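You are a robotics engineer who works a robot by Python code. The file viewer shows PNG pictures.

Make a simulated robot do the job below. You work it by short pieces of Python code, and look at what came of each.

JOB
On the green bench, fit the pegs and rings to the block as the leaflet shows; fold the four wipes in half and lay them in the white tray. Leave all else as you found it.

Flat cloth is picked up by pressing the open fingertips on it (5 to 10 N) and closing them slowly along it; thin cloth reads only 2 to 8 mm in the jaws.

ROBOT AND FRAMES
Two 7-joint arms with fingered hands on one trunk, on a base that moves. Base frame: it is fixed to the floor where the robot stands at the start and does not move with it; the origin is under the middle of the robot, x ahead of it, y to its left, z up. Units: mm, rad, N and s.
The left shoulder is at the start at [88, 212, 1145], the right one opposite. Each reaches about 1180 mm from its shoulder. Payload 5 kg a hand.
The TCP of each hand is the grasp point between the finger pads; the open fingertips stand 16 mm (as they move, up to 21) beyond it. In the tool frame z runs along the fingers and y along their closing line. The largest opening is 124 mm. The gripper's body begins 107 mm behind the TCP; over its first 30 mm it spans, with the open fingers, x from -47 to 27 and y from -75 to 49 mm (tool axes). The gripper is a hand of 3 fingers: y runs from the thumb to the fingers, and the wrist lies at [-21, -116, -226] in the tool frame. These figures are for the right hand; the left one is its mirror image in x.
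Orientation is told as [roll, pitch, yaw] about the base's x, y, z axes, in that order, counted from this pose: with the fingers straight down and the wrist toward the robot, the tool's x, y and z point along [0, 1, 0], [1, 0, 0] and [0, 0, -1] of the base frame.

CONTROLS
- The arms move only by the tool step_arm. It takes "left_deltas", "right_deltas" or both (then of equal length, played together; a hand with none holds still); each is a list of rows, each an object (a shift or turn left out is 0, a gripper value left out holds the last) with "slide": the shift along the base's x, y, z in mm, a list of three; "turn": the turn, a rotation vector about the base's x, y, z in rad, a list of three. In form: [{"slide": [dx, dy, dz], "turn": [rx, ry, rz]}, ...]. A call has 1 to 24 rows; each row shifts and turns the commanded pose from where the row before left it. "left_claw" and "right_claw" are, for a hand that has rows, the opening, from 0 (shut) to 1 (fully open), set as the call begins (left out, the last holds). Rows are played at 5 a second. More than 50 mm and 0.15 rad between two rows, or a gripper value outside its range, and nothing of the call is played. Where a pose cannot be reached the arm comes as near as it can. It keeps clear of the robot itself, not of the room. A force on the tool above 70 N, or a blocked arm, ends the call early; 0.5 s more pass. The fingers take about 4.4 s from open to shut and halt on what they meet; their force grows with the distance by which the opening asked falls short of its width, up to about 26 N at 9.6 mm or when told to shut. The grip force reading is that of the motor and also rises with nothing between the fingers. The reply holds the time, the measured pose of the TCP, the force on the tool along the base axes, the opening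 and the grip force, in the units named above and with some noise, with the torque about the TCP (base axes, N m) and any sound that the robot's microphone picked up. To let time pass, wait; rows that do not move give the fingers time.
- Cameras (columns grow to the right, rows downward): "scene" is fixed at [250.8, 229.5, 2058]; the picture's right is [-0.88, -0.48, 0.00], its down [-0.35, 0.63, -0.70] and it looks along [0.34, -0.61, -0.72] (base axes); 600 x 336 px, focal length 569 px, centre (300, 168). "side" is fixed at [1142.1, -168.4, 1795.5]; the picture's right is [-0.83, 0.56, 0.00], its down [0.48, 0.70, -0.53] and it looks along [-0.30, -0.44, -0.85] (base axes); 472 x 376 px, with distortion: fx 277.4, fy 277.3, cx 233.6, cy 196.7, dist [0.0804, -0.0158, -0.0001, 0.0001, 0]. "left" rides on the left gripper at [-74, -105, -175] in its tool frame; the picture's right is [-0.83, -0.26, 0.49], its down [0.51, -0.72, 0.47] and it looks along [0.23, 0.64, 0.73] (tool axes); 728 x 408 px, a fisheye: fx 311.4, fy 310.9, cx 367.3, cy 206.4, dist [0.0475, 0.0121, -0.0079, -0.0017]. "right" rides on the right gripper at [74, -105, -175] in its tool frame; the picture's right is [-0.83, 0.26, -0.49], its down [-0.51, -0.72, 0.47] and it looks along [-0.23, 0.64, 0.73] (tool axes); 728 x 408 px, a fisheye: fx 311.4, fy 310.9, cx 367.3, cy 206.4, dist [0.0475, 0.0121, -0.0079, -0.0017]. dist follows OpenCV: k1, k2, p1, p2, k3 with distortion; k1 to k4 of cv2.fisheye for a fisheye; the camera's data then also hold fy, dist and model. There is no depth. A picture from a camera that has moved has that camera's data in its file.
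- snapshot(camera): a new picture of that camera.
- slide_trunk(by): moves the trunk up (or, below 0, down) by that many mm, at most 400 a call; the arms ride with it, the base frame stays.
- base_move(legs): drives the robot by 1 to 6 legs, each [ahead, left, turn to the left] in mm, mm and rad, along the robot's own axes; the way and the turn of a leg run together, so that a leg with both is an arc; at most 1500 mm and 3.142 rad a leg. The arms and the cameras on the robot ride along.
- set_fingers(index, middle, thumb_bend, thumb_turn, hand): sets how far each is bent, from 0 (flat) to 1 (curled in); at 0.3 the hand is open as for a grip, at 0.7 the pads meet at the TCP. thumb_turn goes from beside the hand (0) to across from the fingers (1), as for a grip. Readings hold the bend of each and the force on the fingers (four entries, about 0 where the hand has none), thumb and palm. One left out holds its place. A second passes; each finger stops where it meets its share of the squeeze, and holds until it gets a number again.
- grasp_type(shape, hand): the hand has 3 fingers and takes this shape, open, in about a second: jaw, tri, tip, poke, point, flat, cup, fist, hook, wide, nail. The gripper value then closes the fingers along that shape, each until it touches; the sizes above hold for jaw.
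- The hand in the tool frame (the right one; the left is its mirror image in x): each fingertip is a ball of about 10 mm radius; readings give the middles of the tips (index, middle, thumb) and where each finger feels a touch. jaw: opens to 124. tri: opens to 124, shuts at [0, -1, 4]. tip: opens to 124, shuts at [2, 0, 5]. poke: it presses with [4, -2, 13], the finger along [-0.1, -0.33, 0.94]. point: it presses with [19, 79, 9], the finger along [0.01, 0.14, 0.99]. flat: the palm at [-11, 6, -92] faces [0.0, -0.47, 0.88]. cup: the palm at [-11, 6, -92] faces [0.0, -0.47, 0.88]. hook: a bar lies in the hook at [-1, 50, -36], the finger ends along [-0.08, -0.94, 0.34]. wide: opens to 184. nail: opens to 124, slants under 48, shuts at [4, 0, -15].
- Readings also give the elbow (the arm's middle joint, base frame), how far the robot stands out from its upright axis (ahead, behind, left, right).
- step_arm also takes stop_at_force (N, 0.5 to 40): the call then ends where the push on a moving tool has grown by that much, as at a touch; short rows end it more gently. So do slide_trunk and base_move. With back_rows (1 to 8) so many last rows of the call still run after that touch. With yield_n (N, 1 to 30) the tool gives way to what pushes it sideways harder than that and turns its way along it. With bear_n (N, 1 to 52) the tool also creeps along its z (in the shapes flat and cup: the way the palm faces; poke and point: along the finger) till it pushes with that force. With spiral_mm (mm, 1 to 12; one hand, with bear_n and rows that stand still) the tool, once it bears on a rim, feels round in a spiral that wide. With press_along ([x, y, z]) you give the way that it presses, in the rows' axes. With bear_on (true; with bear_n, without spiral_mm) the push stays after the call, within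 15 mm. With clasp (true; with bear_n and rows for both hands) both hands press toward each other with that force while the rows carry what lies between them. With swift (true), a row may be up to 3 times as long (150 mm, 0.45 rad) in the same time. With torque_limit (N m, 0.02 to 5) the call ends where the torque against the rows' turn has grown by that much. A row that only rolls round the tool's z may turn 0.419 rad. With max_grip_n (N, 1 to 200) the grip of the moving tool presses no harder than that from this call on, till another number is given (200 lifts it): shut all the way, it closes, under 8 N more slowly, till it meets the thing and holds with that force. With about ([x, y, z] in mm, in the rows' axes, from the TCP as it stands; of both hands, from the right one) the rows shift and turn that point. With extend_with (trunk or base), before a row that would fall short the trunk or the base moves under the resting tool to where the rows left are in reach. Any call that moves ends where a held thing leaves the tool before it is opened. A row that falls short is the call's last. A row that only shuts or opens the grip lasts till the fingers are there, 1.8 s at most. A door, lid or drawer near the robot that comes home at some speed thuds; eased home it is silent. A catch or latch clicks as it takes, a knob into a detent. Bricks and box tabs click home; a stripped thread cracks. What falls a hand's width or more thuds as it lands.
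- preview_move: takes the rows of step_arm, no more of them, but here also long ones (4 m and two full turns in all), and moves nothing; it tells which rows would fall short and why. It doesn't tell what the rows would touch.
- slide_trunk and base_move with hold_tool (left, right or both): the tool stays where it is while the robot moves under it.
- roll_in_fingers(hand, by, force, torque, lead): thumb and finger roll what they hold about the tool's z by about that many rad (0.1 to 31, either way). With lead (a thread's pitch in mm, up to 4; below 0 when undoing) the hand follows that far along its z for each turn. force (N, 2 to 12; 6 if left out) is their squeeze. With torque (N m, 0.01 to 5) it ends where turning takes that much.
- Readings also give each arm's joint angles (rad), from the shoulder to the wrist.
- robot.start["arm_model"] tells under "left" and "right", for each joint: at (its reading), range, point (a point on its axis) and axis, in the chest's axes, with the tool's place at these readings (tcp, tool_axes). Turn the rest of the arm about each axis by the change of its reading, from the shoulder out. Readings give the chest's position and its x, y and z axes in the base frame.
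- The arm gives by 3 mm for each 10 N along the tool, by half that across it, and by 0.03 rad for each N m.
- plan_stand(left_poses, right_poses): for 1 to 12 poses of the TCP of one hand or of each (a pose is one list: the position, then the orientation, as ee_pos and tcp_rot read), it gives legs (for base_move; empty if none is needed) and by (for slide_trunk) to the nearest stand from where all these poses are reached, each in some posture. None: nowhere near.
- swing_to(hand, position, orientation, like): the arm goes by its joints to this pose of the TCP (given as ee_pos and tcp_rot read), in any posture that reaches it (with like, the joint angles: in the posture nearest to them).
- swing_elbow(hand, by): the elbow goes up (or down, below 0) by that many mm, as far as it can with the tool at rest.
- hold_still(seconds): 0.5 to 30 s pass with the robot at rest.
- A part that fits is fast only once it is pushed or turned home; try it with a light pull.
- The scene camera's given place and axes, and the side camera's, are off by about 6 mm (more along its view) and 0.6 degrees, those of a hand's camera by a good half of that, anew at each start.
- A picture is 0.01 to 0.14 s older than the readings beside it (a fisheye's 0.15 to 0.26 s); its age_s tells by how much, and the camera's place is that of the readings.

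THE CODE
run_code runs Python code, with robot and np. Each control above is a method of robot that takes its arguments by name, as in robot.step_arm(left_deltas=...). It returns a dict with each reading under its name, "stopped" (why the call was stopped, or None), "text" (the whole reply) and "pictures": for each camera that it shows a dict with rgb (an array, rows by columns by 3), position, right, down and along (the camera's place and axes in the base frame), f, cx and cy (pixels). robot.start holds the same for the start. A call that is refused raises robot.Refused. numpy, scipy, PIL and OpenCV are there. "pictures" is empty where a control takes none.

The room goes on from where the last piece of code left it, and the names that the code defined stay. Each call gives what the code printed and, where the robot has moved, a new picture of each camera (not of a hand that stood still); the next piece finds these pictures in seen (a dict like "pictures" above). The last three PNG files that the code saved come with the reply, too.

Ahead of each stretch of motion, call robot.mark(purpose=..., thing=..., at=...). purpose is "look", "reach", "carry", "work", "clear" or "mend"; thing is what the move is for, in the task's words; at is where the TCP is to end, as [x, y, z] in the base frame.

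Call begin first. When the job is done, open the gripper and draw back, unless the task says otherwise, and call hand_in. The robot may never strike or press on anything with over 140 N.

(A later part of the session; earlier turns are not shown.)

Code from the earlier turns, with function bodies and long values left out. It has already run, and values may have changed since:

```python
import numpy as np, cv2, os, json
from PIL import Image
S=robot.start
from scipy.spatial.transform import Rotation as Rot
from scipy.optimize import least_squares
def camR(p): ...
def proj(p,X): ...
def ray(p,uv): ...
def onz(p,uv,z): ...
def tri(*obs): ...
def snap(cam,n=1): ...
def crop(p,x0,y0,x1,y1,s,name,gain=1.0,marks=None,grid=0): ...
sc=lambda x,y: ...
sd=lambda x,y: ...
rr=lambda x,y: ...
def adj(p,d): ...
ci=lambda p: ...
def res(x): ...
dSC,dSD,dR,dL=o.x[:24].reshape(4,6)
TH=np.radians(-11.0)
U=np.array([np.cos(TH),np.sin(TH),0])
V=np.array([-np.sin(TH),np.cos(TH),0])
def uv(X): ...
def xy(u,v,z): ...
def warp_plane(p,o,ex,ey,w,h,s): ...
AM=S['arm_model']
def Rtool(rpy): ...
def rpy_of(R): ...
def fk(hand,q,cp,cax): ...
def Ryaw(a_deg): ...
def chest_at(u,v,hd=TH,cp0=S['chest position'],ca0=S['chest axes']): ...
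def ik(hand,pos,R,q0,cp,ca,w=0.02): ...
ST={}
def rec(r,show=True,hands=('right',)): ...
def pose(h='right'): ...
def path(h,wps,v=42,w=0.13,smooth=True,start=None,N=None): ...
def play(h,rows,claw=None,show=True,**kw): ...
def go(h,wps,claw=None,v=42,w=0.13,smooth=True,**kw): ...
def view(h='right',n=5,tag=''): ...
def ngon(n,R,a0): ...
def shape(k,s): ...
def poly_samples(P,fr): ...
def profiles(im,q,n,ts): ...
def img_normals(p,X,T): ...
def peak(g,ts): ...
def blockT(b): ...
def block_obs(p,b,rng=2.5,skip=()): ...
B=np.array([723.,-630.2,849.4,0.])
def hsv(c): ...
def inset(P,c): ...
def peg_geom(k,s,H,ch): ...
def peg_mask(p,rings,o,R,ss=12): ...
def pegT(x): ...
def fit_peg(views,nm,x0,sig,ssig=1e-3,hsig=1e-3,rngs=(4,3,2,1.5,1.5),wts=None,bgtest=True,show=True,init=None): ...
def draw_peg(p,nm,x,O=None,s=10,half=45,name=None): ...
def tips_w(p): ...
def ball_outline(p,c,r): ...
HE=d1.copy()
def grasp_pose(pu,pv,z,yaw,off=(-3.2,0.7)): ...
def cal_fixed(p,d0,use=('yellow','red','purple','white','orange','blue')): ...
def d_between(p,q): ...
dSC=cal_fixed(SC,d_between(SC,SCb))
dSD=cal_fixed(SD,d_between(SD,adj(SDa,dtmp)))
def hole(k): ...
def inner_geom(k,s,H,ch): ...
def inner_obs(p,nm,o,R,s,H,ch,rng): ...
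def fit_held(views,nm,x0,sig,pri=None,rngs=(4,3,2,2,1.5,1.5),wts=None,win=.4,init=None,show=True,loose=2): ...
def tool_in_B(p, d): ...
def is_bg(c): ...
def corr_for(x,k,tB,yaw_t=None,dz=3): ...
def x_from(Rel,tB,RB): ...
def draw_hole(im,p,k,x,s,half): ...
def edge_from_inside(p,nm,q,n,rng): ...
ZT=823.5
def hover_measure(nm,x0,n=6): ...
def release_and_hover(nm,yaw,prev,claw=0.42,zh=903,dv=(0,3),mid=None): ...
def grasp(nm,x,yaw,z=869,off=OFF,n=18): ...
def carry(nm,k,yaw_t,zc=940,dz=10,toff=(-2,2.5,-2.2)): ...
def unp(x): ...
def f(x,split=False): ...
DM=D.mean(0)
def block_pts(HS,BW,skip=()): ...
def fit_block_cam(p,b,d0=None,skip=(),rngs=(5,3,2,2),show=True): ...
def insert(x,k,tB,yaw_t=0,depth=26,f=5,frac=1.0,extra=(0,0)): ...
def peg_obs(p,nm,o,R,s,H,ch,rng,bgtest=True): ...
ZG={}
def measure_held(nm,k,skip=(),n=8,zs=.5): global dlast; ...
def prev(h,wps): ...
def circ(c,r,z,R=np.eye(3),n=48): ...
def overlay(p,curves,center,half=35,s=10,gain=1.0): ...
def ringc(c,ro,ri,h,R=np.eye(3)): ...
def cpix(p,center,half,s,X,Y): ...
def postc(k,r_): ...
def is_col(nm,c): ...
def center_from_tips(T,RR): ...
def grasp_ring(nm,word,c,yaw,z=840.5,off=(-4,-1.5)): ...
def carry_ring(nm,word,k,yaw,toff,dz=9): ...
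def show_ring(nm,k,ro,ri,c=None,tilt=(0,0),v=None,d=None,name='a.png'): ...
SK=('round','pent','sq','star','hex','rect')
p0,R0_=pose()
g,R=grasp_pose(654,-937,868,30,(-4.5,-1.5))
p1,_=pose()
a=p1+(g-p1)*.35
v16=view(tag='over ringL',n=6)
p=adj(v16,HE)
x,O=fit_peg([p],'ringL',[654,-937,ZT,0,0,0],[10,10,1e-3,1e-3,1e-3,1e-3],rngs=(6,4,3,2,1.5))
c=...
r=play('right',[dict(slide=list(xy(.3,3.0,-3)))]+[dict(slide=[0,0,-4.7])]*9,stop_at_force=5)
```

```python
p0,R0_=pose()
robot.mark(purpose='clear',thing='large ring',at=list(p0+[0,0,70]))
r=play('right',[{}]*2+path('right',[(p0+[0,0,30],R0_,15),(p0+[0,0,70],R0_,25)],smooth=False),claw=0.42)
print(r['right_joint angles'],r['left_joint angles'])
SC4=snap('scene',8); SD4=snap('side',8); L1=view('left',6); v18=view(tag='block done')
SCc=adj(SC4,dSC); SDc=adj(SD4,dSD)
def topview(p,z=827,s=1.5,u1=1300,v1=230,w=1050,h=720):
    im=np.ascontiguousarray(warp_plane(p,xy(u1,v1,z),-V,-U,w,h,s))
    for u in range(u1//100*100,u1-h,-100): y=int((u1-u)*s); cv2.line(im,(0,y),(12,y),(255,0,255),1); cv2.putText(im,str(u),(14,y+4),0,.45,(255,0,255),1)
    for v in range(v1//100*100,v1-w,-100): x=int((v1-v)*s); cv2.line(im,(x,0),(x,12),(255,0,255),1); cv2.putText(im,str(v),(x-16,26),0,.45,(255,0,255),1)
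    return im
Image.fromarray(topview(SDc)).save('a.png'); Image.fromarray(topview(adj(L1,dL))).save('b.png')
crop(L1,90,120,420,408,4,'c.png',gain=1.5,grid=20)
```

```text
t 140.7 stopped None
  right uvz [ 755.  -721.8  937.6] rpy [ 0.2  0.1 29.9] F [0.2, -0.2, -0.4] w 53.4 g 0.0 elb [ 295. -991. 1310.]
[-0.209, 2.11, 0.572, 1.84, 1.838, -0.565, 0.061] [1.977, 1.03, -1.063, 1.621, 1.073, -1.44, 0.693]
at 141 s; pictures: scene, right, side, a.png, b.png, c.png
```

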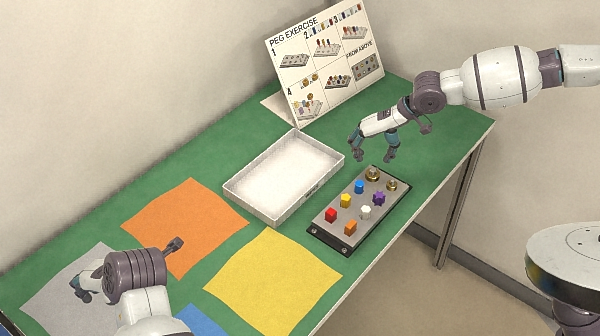

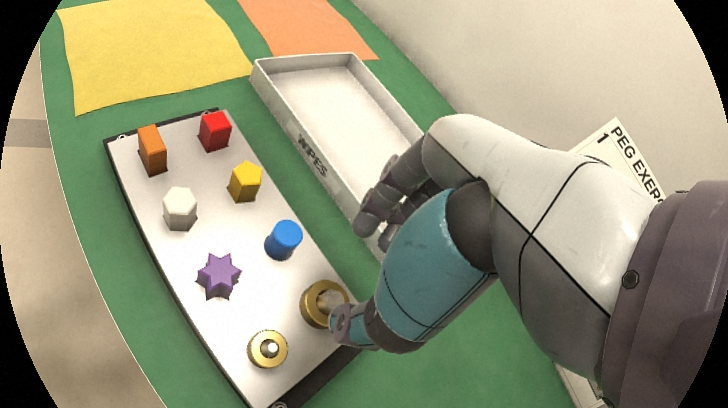

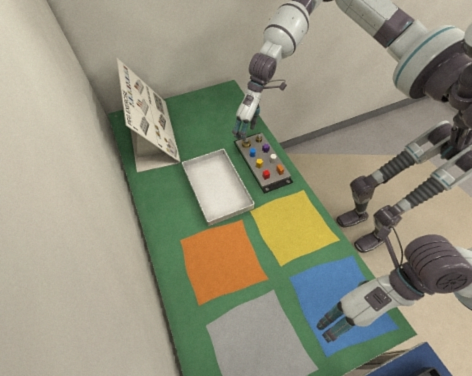

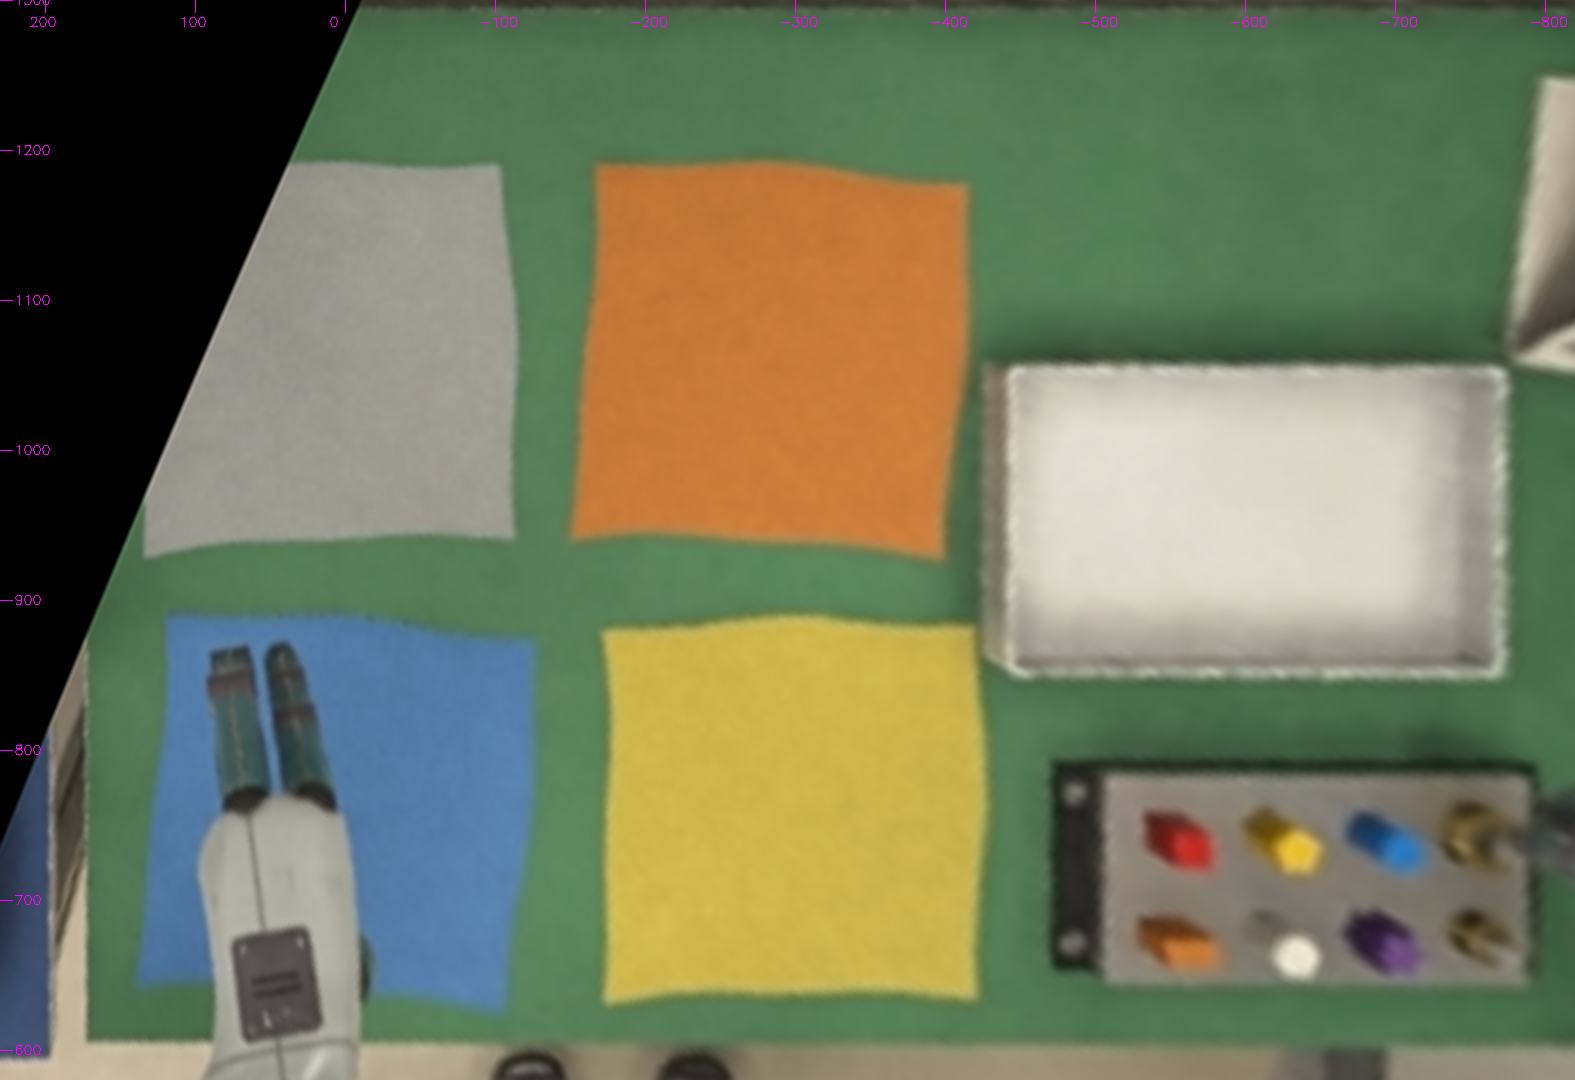

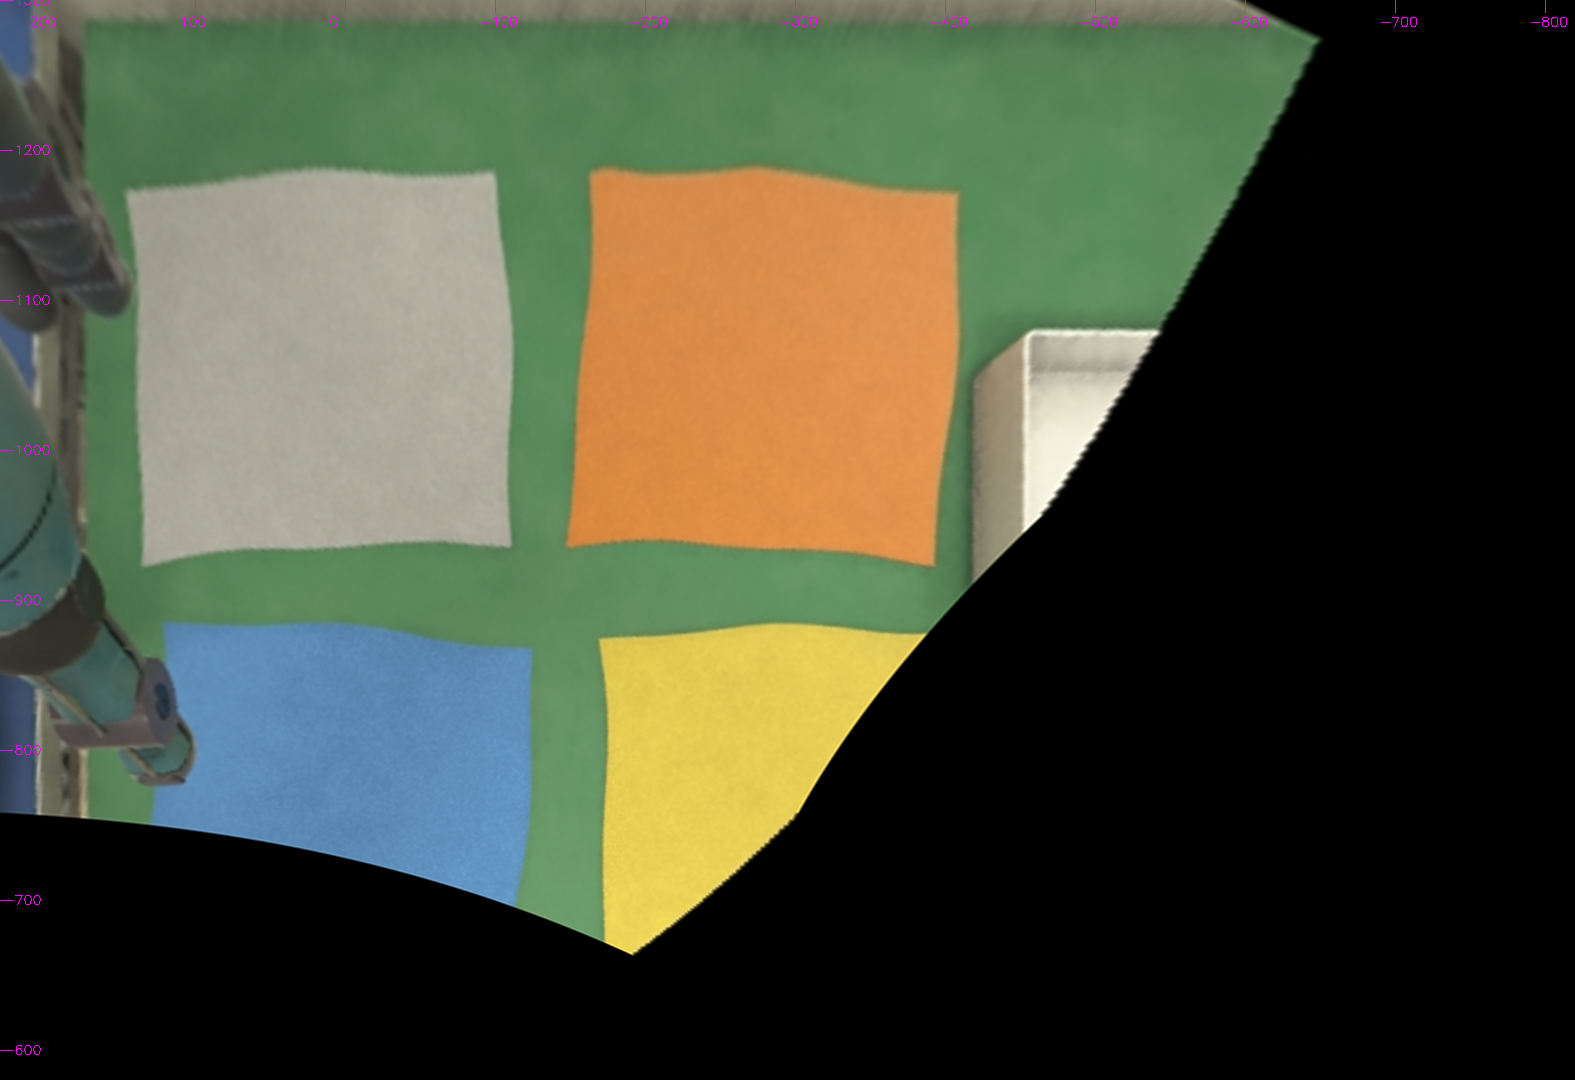

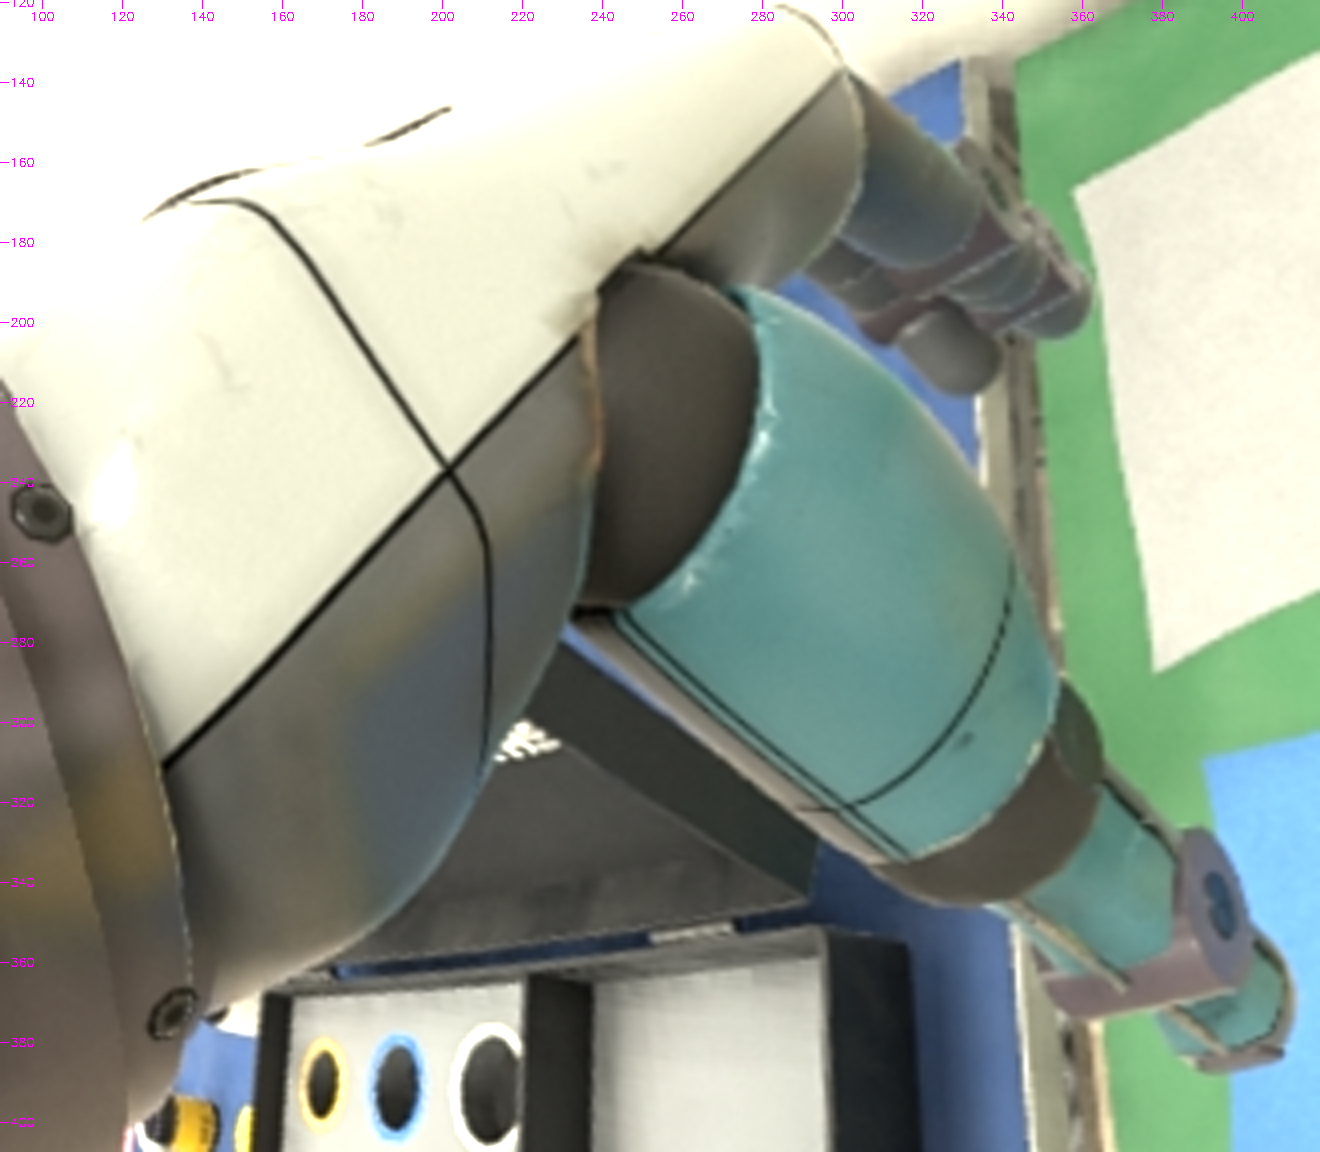

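```python
print('case',uv(onz(adj(L1,dL),[(316,356),(320,407)],826)))
def Rb(pitch=0,yaw=0,roll=0):  # pitch>0 leans the hand's body away from the robot
    return Rot.from_euler('z',TH+np.radians(yaw)).as_matrix()@Rtool([np.radians(roll),np.radians(pitch),0])
WP=dict(yellow=(758,-301),orange=(1060,-288),blue=(758,2),grey=(1063,14))
qL=np.array(ST['left_joint angles']); qRn=qL*np.array([1,1,-1,1,-1,1,-1])
print(fk('right',qRn,S['chest position'],S['chest axes'])[0],fk('left',qL,S['chest position'],S['chest axes'])[0])
def ik2(hand,pos,R,q0,cp,ca):
    lo,hi=np.array(AM[hand]['range']).T; q0=np.array(q0)
    def f(q):
        t,Rt,P=fk(hand,q,cp,ca); m=np.minimum(q-lo,hi-q)
        return np.r_[(t-pos)/5,Rot.from_matrix(Rt@R.T).as_rotvec()*50,0.02*(q-q0),0.3*np.maximum(0,.6-m)]
    o=least_squares(f,np.clip(q0,lo+.03,hi-.03),bounds=(lo+.02,hi-.02),max_nfev=40); q=o.x
    t,Rt,P=fk(hand,q,cp,ca); return q,np.linalg.norm(t-pos),P,np.minimum(q-lo,hi-q)
for ur,vr in ((100,-290),(160,-290)):
    cp,ca=chest_at(ur,vr); print('STAND',ur,vr)
    for h,q,sg in (('left',qL,1),('right',qRn,-1)):
        for nm,(u,v,z,pt) in dict(yel=(758,-301,842,0),ora=(1060,-288,842,0),blu=(758,2,842,0),bluup=(758,2,1000,0),gre=(1063,14,842,0),trayF=(1030,-587,980,0),trayN=(915,-587,850,-25),trayF2=(1000,-587,850,25)).items():
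            q,e,P,m=ik2(h,xy(u,v+sg*100,z),Rb(pt),q,cp,ca)
            print(' ',h,nm,round(e,1),q.round(2),'elb',uv(P[3]).round(),'marg',m.min().round(2),m.argmin())
```

```text
case [[839.097 255.752 826.   ]
 [760.032 253.45  826.   ]]
[ -41.576 -998.543 1197.244] [ 848.206  418.722 1042.811]
STAND 100 -290
  left yel 0.0 [ 1.97  0.83 -1.55  2.23  0.76 -1.45  1.44] elb [ 533.  249. 1081.] marg 0.29 3
  left ora 0.0 [ 2.    0.52 -1.5   1.34  0.94 -1.12  0.94] elb [ 616.  130. 1085.] marg 0.89 5
  left blu 0.0 [ 1.95  1.42 -1.54  2.15  0.96 -1.    0.91] elb [ 293.  389. 1125.] marg 0.37 3
  left bluup 0.0 [ 2.14  1.42 -1.37  2.15  1.24 -1.25  0.77] elb [ 296.  389. 1151.] marg 0.37 3
  left gre 0.0 [ 1.95  0.86 -1.39  1.23  1.17 -0.95  0.45] elb [ 522.  260. 1082.] marg 1.02 0
  left trayF 0.0 [ 2.23  0.03 -1.56  1.08  1.06 -1.31  1.12] elb [ 666. -100. 1182.] marg 0.43 1
  left trayN 0.0 [ 2.1   0.16 -1.8   1.68  0.39 -1.43  1.76] elb [ 665.  -38. 1111.] marg 0.56 1
  left trayF2 0.0 [ 2.09 -0.13 -1.54  0.68  1.35 -1.4   0.82] elb [ 657. -174. 1117.] marg 0.28 1
  right yel 106.1 [ 2.75 -0.38  2.55  2.13 -1.06 -1.16 -1.89] elb [ 578. -342. 1374.] marg 0.02 1
  right ora 38.0 [ 2.5  -0.38  2.55  1.12 -1.83 -0.63 -0.73] elb [ 622. -342. 1272.] marg 0.02 1
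  right blu 205.8 [ 2.07 -0.38  2.55  0.05 -2.4  -1.55  0.25] elb [ 636. -342. 1079.] marg 0.02 3
  right bluup 211.7 [ 2.32 -0.38  2.55  0.05 -2.34 -1.76  0.29] elb [ 638. -342. 1191.] marg 0.02 3
  right gre 59.3 [ 2.09 -0.38  2.55  0.05 -2.59 -1.    0.32] elb [ 637. -342. 1090.] marg 0.02 3
  right trayF 0.1 [ 2.6  -0.27  2.17  1.37 -1.48 -0.9  -1.19] elb [ 619. -401. 1329.] marg 0.13 1
  right trayN 0.0 [ 2.44 -0.38  2.23  1.93 -0.43 -1.2  -2.08] elb [ 630. -351. 1254.] marg 0.02 1
  right trayF2 0.0 [ 2.34 -0.2   2.05  1.06 -1.8  -1.14 -0.82] elb [ 658. -437. 1216.] marg 0.2 1
STAND 160 -290
  left yel 0.0 [ 1.94  0.86 -1.56  2.37  0.73 -1.54  1.53] elb [ 582.  259. 1075.] marg 0.14 3
  left ora 0.0 [ 1.99  0.61 -1.5   1.56  0.89 -1.19  1.05] elb [ 655.  168. 1082.] marg 0.82 5
  left blu 0.0 [ 1.94  1.53 -1.55  2.28  0.92 -1.    0.95] elb [ 301.  398. 1134.] marg 0.23 3
  left bluup 0.0 [ 2.15  1.53 -1.36  2.28  1.25 -1.26  0.8 ] elb [ 303.  398. 1152.] marg 0.23 3
  left gre 0.0 [ 1.92  0.98 -1.39  1.46  1.12 -0.98  0.57] elb [ 536.  300. 1084.] marg 1.03 5
  left trayF 0.0 [ 2.23  0.1  -1.55  1.31  1.03 -1.4   1.25] elb [ 726.  -65. 1183.] marg 0.5 1
  left trayN 0.0 [ 2.13  0.15 -1.85  1.82  0.41 -1.54  1.86] elb [ 726.  -39. 1126.] marg 0.47 5
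  left trayF2 0.0 [ 2.11  0.01 -1.6   1.02  1.37 -1.42  1.03] elb [ 726. -111. 1124.] marg 0.41 1
  right yel 108.9 [ 2.77 -0.38  2.55  2.33 -0.98 -1.27 -2.07] elb [ 633. -342. 1384.] marg 0.02 1
  right ora 59.6 [ 2.55 -0.38  2.55  1.29 -1.65 -0.73 -0.96] elb [ 675. -342. 1295.] marg 0.02 1
  right blu 238.9 [ 2.05 -0.38  2.55  0.05 -2.36 -1.63  0.25] elb [ 694. -342. 1069.] marg 0.02 1
  right bluup 249.6 [ 2.32 -0.38  2.55  0.05 -2.31 -1.84  0.3 ] elb [ 698. -342. 1190.] marg 0.02 3
  right gre 86.1 [ 2.1  -0.38  2.55  0.05 -2.53 -1.12  0.29] elb [ 698. -342. 1092.] marg 0.02 3
  right trayF 0.0 [ 2.63 -0.35  2.13  1.58 -1.38 -0.96 -1.34] elb [ 665. -368. 1341.] marg 0.05 1
  right trayN 0.0 [ 2.47 -0.38  2.25  2.08 -0.42 -1.31 -2.15] elb [ 687. -350. 1264.] marg 0.02 1
  right trayF2 0.0 [ 2.4  -0.28  2.09  1.32 -1.75 -1.1  -0.98] elb [ 706. -399. 1244.] marg 0.12 1
at 141 s; pictures: none, as the robot has not moved
```

```python
qRn=qL.copy()
print(fk('right',qRn,S['chest position'],S['chest axes'])[0])
for ur,vr in ((110,-290),):
    cp,ca=chest_at(ur,vr); print('STAND',ur,vr)
    for h,q,sg in (('right',qRn,-1),):
        for nm,(u,v,z,pt) in dict(yel=(758,-301,842,0),ora=(1060,-288,842,0),blu=(758,2,842,0),bluup=(758,2,1000,0),gre=(1063,14,842,0),trayF=(1030,-587,980,0),trayN=(915,-587,850,-25),trayF2=(1000,-587,850,25)).items():
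            q,e,P,m=ik2(h,xy(u,v+sg*100,z),Rb(pt),q,cp,ca)
            print(' ',h,nm,round(e,1),q.round(2),'elb',uv(P[3]).round(),'marg',m.min().round(2),m.argmin())
# joint-space swing from the present posture to the other shoulder branch
cp,ca=np.array(ST['chest position']),np.array(ST['chest axes']); qa=np.array(ST['right_joint angles'])
for tgt in ((758,-401,930),(758,-600,980)):
    qb,e,P,m=ik2('right',xy(*tgt),Rb(0),[1.97,.83,-1.55,2.1,.8,-1.4,1.3],cp,ca); print(tgt,qb.round(2),e,uv(P[3]).round())
    for t in np.linspace(0,1,7):
        tt,Rt,P=fk('right',qa+(qb-qa)*t,cp,ca); print('   ',uv(tt).round(),'elb',uv(P[3]).round(),np.degrees(rpy_of(Rt)).round())
```

```text
[ 848.362 -418.955 1042.671]
STAND 110 -290
  right yel 0.0 [ 1.91  0.88 -1.49  2.26  0.75 -1.46  1.4 ] elb [ 521. -848. 1068.] marg 0.25 3
  right ora 0.0 [ 1.97  0.53 -1.45  1.38  0.9  -1.16  0.95] elb [ 622. -714. 1073.] marg 0.85 5
  right blu 0.0 [ 2.27  0.16 -1.85  1.91  0.95 -1.44  1.87] elb [ 674. -544. 1191.] marg 0.56 1
  right bluup 0.0 [ 2.46  0.19 -1.7   1.91  1.2  -1.5   1.75] elb [ 653. -558. 1287.] marg 0.5 5
  right gre 0.0 [ 2.06 -0.02 -1.59  0.96  0.93 -1.17  1.12] elb [ 673. -454. 1101.] marg 0.38 1
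  right trayF 0.0 [ 2.18  0.95 -1.49  1.41  1.27 -1.1   0.52] elb [ 505. -871. 1157.] marg 0.79 0
  right trayN 0.0 [ 1.78  1.29 -1.45  1.96  0.37 -0.71  1.25] elb [ 354. -952. 1089.] marg 0.56 3
  right trayF2 0.0 [ 2.05  0.79 -1.48  1.11  1.43 -1.36  0.33] elb [ 560. -815. 1112.] marg 0.65 5
(758, -401, 930) [ 2.18  0.62 -1.59  1.94  0.97 -1.41  1.37] 0.00017861488015966657 [ 496. -841. 1160.]
    [ 755. -722.  938.] elb [ 295. -991. 1310.] [ 0.  0. 19.]
    [ 692. -881.  936.] elb [  175. -1046.  1267.] [ 4.  2. -3.]
    [ 649. -907.  873.] elb [  123. -1068.  1162.] [ 14.   6. -16.]
    [ 665. -815.  814.] elb [  162. -1055.  1054.] [ 23.  12. -19.]
    [ 709. -658.  811.] elb [  272. -1009.  1002.] [ 24.  15. -15.]
    [ 741. -502.  858.] elb [ 404. -935. 1039.] [ 16.  12. -12.]
    [ 758. -401.  930.] elb [ 496. -841. 1160.] [ -0.   0. -11.]
(758, -600, 980) [ 2.07  0.99 -1.34  2.    1.06 -1.39  1.01] 0.0005559424769569809 [ 380. -970. 1131.]
    [ 755. -722.  938.] elb [ 295. -991. 1310.] [ 0.  0. 19.]
    [ 703. -863.  961.] elb [  188. -1036.  1292.] [0. 1. 2.]
    [ 657. -919.  936.] elb [  125. -1062.  1222.] [  5.   3. -10.]
    [ 652. -890.  897.] elb [  127. -1068.  1135.] [ 11.   5. -15.]
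    [ 684. -802.  884.] elb [  189. -1053.  1074.] [ 14.   7. -15.]
    [ 726. -694.  914.] elb [  286. -1020.  1069.] [ 10.   6. -12.]
    [ 758. -600.  980.] elb [ 380. -970. 1131.] [  0.   0. -11.]
at 141 s; pictures: none, as the robot has not moved
```

```python
cp,ca=chest_at(110,-290); qa=np.array(ST['right_joint angles'])
for tgt in ((758,-401,1000),(758,-401,1050)):
    for seed in ([1.97,.83,-1.55,2.1,.8,-1.4,1.3],[2.3,.9,-1.5,2.1,1.1,-1.4,1.3]):
        qb,e,P,m=ik2('right',xy(*tgt),Rb(0),seed,cp,ca); print(tgt,qb.round(2),round(e,2),uv(P[3]).round())
        for t in np.linspace(0,1,9):
            tt,Rt,P=fk('right',qa+(qb-qa)*t,cp,ca); print('   ',uv(tt).round(),'elb',uv(P[3]).round(),np.degrees(rpy_of(Rt)).round())
```

```text
(758, -401, 1000) [ 2.3   0.88 -1.53  2.26  1.1  -1.51  1.39] 0.02 [ 526. -849. 1194.]
    [ 865. -633.  936.] elb [ 405. -902. 1308.] [ 0.  0. 19.]
    [ 812. -737.  954.] elb [ 315. -941. 1298.] [2. 2. 5.]
    [ 762. -780.  941.] elb [ 251. -967. 1249.] [ 7.  4. -6.]
    [ 736. -765.  914.] elb [ 228. -979. 1180.] [ 14.   7. -13.]
    [ 735. -703.  894.] elb [ 250. -978. 1112.] [ 19.  10. -15.]
    [ 747. -615.  897.] elb [ 309. -962. 1069.] [ 21.  12. -13.]
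    [ 757. -523.  920.] elb [ 390. -935. 1066.] [ 18.  12. -11.]
    [ 759. -447.  957.] elb [ 469. -896. 1110.] [ 11.   8. -10.]
    [ 758. -401. 1000.] elb [ 526. -849. 1194.] [  0.   0. -11.]
(758, -401, 1000) [ 2.39  0.88 -1.64  2.26  1.13 -1.45  1.42] 0.0 [ 521. -848. 1221.]
    [ 865. -633.  936.] elb [ 405. -902. 1308.] [ 0.  0. 19.]
    [ 812. -738.  955.] elb [ 314. -941. 1299.] [2. 2. 4.]
    [ 763. -781.  942.] elb [ 249. -967. 1250.] [ 8.  4. -7.]
    [ 738. -762.  914.] elb [ 227. -980. 1179.] [ 15.   7. -13.]
    [ 739. -696.  895.] elb [ 251. -978. 1113.] [ 21.  10. -15.]
    [ 751. -603.  900.] elb [ 314. -962. 1074.] [ 23.  12. -13.]
    [ 759. -510.  924.] elb [ 395. -934. 1077.] [ 20.  11. -10.]
    [ 759. -438.  959.] elb [ 472. -895. 1129.] [ 12.   8. -10.]
    [ 758. -401. 1000.] elb [ 521. -848. 1221.] [  0.   0. -11.]
(758, -401, 1050) [ 2.43  0.88 -1.56  2.23  1.22 -1.5   1.37] 0.0 [ 519. -846. 1236.]
    [ 865. -633.  936.] elb [ 405. -902. 1308.] [ 0.  0. 19.]
    [ 814. -737.  963.] elb [ 313. -941. 1300.] [2. 2. 4.]
    [ 767. -780.  957.] elb [ 248. -967. 1250.] [ 9.  3. -7.]
    [ 744. -762.  936.] elb [ 227. -979. 1180.] [ 16.   6. -13.]
    [ 745. -697.  924.] elb [ 253. -977. 1114.] [ 22.   9. -14.]
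    [ 757. -607.  934.] elb [ 317. -962. 1077.] [ 24.  11. -12.]
    [ 765. -514.  964.] elb [ 399. -933. 1084.] [21. 11. -9.]
    [ 763. -441. 1005.] elb [ 474. -894. 1140.] [12.  8. -9.]
    [ 758. -401. 1050.] elb [ 519. -846. 1236.] [  0.   0. -11.]
(758, -401, 1050) [ 2.43  0.88 -1.56  2.23  1.22 -1.5   1.37] 0.0 [ 519. -846. 1236.]
    [ 865. -633.  936.] elb [ 405. -902. 1308.] [ 0.  0. 19.]
    [ 814. -737.  963.] elb [ 313. -941. 1300.] [2. 2. 4.]
    [ 767. -780.  957.] elb [ 248. -967. 1250.] [ 9.  3. -7.]
    [ 744. -762.  936.] elb [ 227. -979. 1180.] [ 16.   6. -13.]
    [ 745. -697.  924.] elb [ 253. -977. 1114.] [ 22.   9. -14.]
    [ 757. -607.  934.] elb [ 317. -962. 1077.] [ 24.  11. -12.]
    [ 765. -514.  964.] elb [ 399. -933. 1084.] [21. 11. -9.]
    [ 763. -441. 1005.] elb [ 474. -894. 1140.] [12.  8. -9.]
    [ 758. -401. 1050.] elb [ 519. -846. 1236.] [  0.   0. -11.]
at 141 s; pictures: none, as the robot has not moved
```

```python
p0,R0_=pose()
robot.mark(purpose='clear',thing='large ring',at=list(p0+[0,0,55]))
r=go('right',[(p0+[0,0,55],R0_)],v=28,claw=0.41)
robot.mark(purpose='reach',thing='yellow wipe',at=list(xy(758,-401,842)))
cur=uv(np.r_[ST['robot x, y, heading'][:2],0]); print(cur)
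r=rec(robot.base_move(legs=[[float(110-cur[0]),float(-290-cur[1]),0.]],hold_tool='left'),hands=('left','right'))
print(uv(np.r_[r['robot x, y, heading'][:2],0]),r['robot x, y, heading'][2])
if not r['stopped']:
    try:
        r=rec(robot.swing_to(hand='right',position=[float(a) for a in xy(758,-401,1000)],orientation=[0,0,float(TH)],like=[2.3,.88,-1.53,2.26,1.1,-1.51,1.39]),hands=('left','right'))
        print(r['right_joint angles'],r['left_joint angles'])
    except robot.Refused as e: print('refused',e)
```

```text
t 141.9 stopped None
  right uvz [ 755.3 -722.7  992.4] rpy [ 0.2  0.1 29.9] F [-0.1, 0.0, -0.3] w 51.3 g 0.0 elb [ 281. -992. 1322.]
[   0.615 -375.787    0.   ]
t 145.4 stopped None
  left uvz [ 847.4   39.  1046. ] rpy [-0.1  0.1 10.7] F [-0.2, 0.1, 0.8] w 123.6 g 0.0 elb [ 437.  334. 1116.]
  right uvz [ 864.1 -637.   992.4] rpy [ 0.2  0.1 29.9] F [0.2, 0.1, 0.1] w 51.3 g 0.2 elb [ 391. -906. 1323.]
[ 105.727 -290.259    0.   ] -0.189
t 154.0 stopped None
  left uvz [ 847.9   39.3 1045.7] rpy [-0.1  0.1 10.7] F [-0.6, 0.3, 0.6] w 123.6 g 0.0 elb [ 437.  334. 1116.]
  right uvz [ 757.9 -400.9  999.7] rpy [0.1 0.1 0.2] F [-0.1, 0.0, 0.1] w 51.3 g 0.1 elb [ 525. -850. 1203.]
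[2.316, 0.876, -1.562, 2.257, 1.107, -1.485, 1.395] [1.948, 1.108, -1.044, 1.993, 1.082, -1.571, 0.96]
at 154 s; pictures: scene, right, side
```

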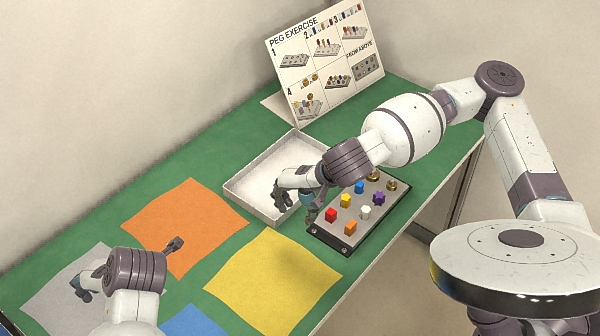

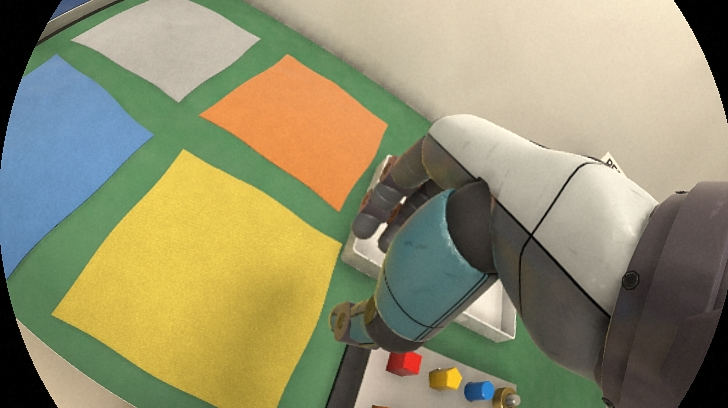

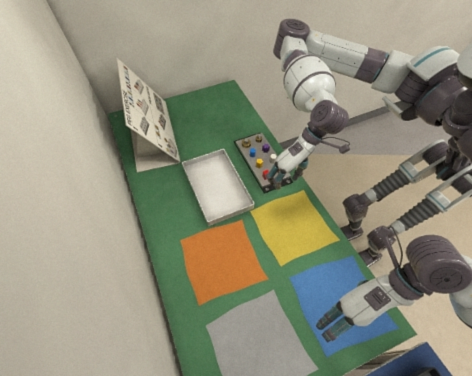

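```python
v19=view(tag='over yellow wipe high'); Image.fromarray(topview(adj(v19,HE),z=826)).save('a.png')
def path2(wl,wr,v=42,w=.13,smooth=True):
    a=path('left',wl,v,w,smooth); b=path('right',wr,v,w,smooth); n=max(len(a),len(b))-(2 if smooth else 0)
    return path('left',wl,v,w,smooth,N=n),path('right',wr,v,w,smooth,N=n)
def play2(a,b,claw=None,show=True,**kw):
    for i in range(0,len(a),24):
        k=dict(left_deltas=a[i:i+24],right_deltas=b[i:i+24])
        if claw is not None and i==0: k['left_claw']=k['right_claw']=float(claw)
        r=rec(robot.step_arm(**k,**kw),show=show and (i+24>=len(a)),hands=('left','right'))
        if r['stopped']: print('STOPPED',r['stopped']); break
    return r
a,b=path2([(xy(757,-201,960),Rb(0)),(xy(757,-201,890),Rb(0))],[(xy(759,-401,940),Rb(0)),(xy(759,-401,890),Rb(0))])
print(len(a),robot.preview_move(left_deltas=a,right_deltas=b)['text'])
```

```text
11 every row is in reach
left fingertips at the last pose, as now bent (base frame): [[772.0, -365.0, 886.0], [777.0, -340.0, 885.0], [634.0, -329.0, 888.0]]
right fingertips at the last pose, as now bent (base frame): [[705.0, -537.0, 885.0], [700.0, -561.0, 886.0], [633.0, -532.0, 887.0]]
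at 154 s; pictures: scene, side, a.png
```

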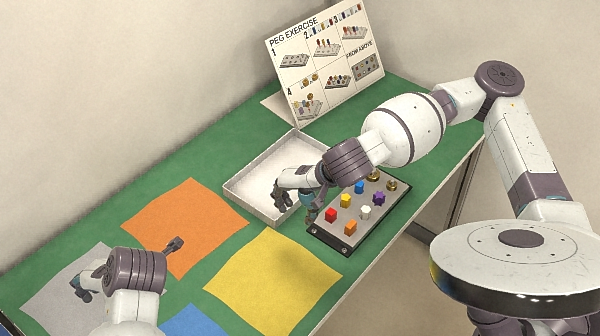

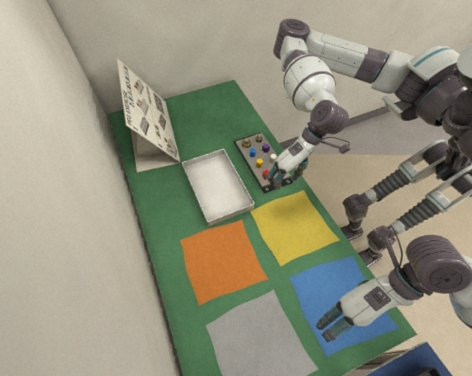

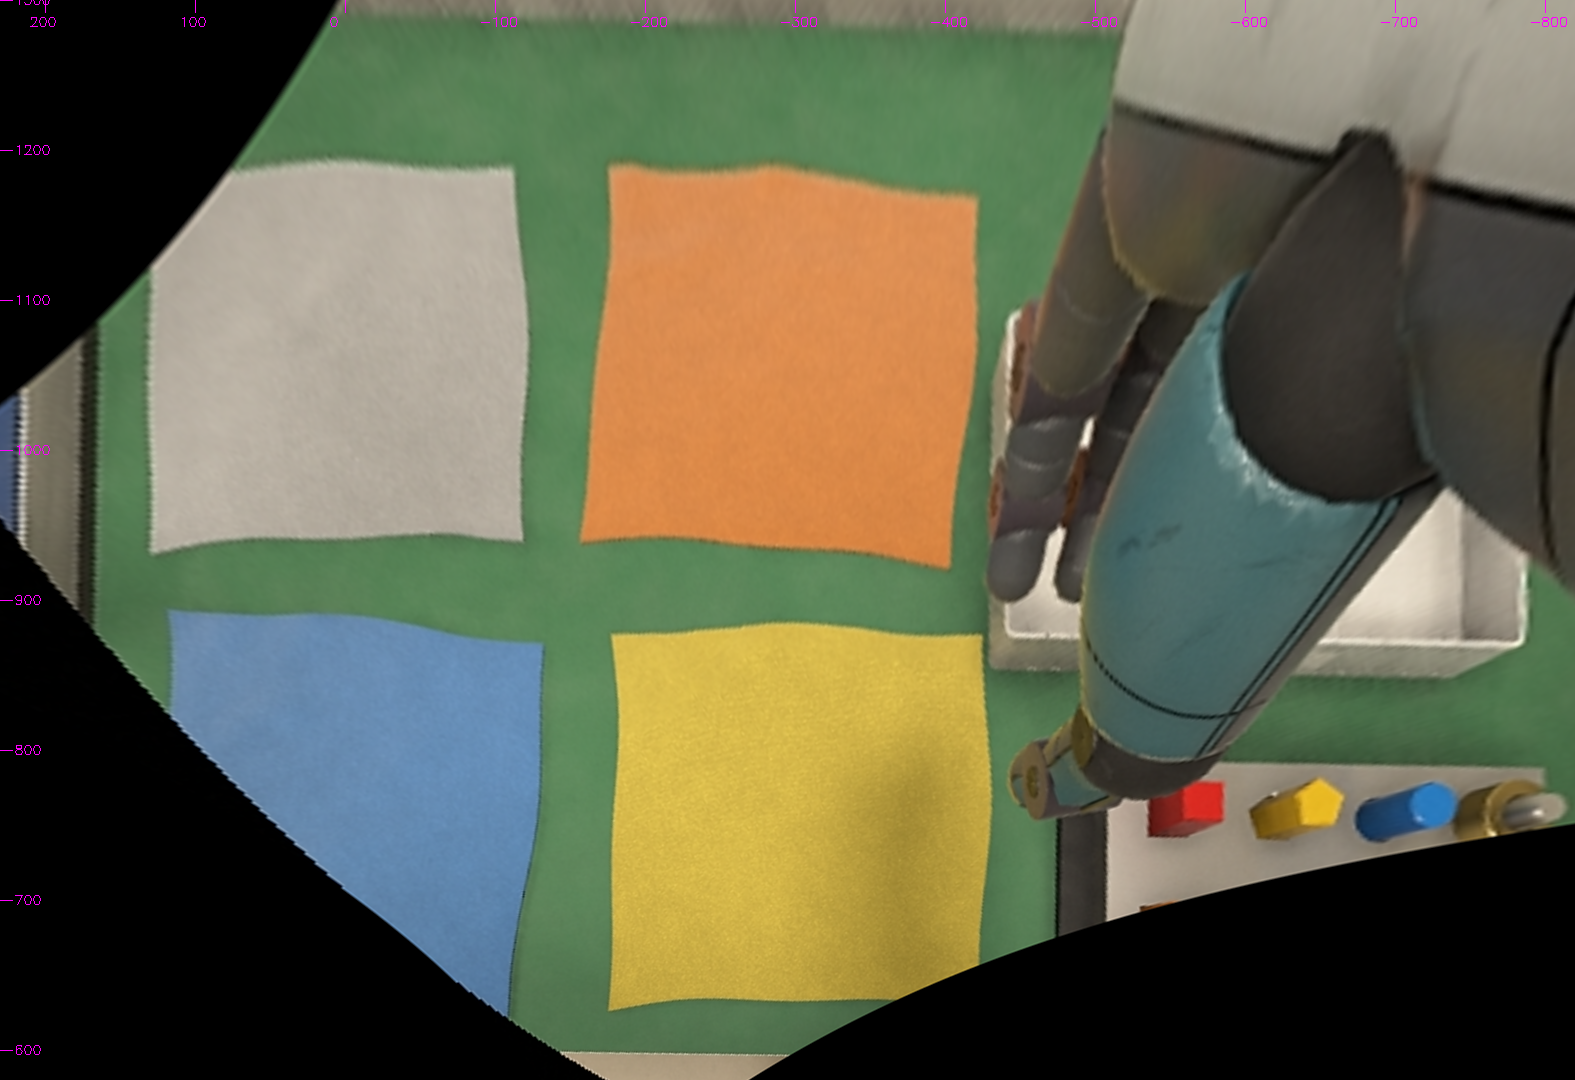

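```python
robot.mark(purpose='reach',thing='yellow wipe',at=list(xy(754,-404,843)))
a,b=path2([(xy(752,-200,960),Rb(0)),(xy(752,-200,890),Rb(0))],[(xy(754,-404,940),Rb(0)),(xy(754,-404,890),Rb(0))])
r=play2(a,b,claw=0.41)
print(r['left_fingertips'],r['right_fingertips'],r['left_joint angles'])
vL=view('left',5,'hover yellow'); vR=view('right',5,'hover yellow')
def topview(p,z=826,s=2.5,u1=950,v1=-100,w=400,h=400,marks=()):
    im=np.ascontiguousarray(warp_plane(p,xy(u1,v1,z),-V,-U,w,h,s))
    for u in range(int(u1)//50*50,int(u1-h),-50): y=int((u1-u)*s); cv2.line(im,(0,y),(12,y),(255,0,255),1); cv2.putText(im,str(u),(14,y+4),0,.45,(255,0,255),1)
    for v in range(int(v1)//50*50,int(v1-w),-50): x=int((v1-v)*s); cv2.line(im,(x,0),(x,12),(255,0,255),1); cv2.putText(im,str(v),(x-16,26),0,.45,(255,0,255),1)
    for u,v in marks: cv2.drawMarker(im,(int((v1-v)*s),int((u1-u)*s)),(255,0,0),cv2.MARKER_CROSS,12,1)
    return im
Image.fromarray(np.hstack([topview(adj(vL,dL),s=2),topview(adj(vR,HE),s=2)])).save('a.png')
pa=adj(vL,dL); crop(vL,300,170,440,380,5,'b.png',gain=1.3,marks=np.concatenate([ball_outline(pa,c,10) for c in tips_w(vL)]),grid=10)
```

```text
t 156.6 stopped None
  left uvz [ 751.5 -200.2  889.4] rpy [ 0.   0.1 -0. ] F [-0.1, 0.3, 0.6] w 49.2 g 0.0 elb [ 532.  243. 1030.]
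  right uvz [ 753.6 -403.7  890.3] rpy [-0.4 -0.2 -0.4] F [0.0, -0.1, 0.1] w 51.3 g 0.1 elb [ 528. -851. 1151.]
[[-8.7, 34.5, 4.4], [15.8, 34.7, 5.1], [0.3, -36.1, 3.7]] [[9.3, 34.4, 5.2], [-15.9, 34.4, 5.1], [0.5, -36.1, 3.7]] [1.778, 0.813, -1.237, 2.279, 0.778, -1.641, 1.319]
at 157 s; pictures: scene, right, left, side, a.png, b.png
```

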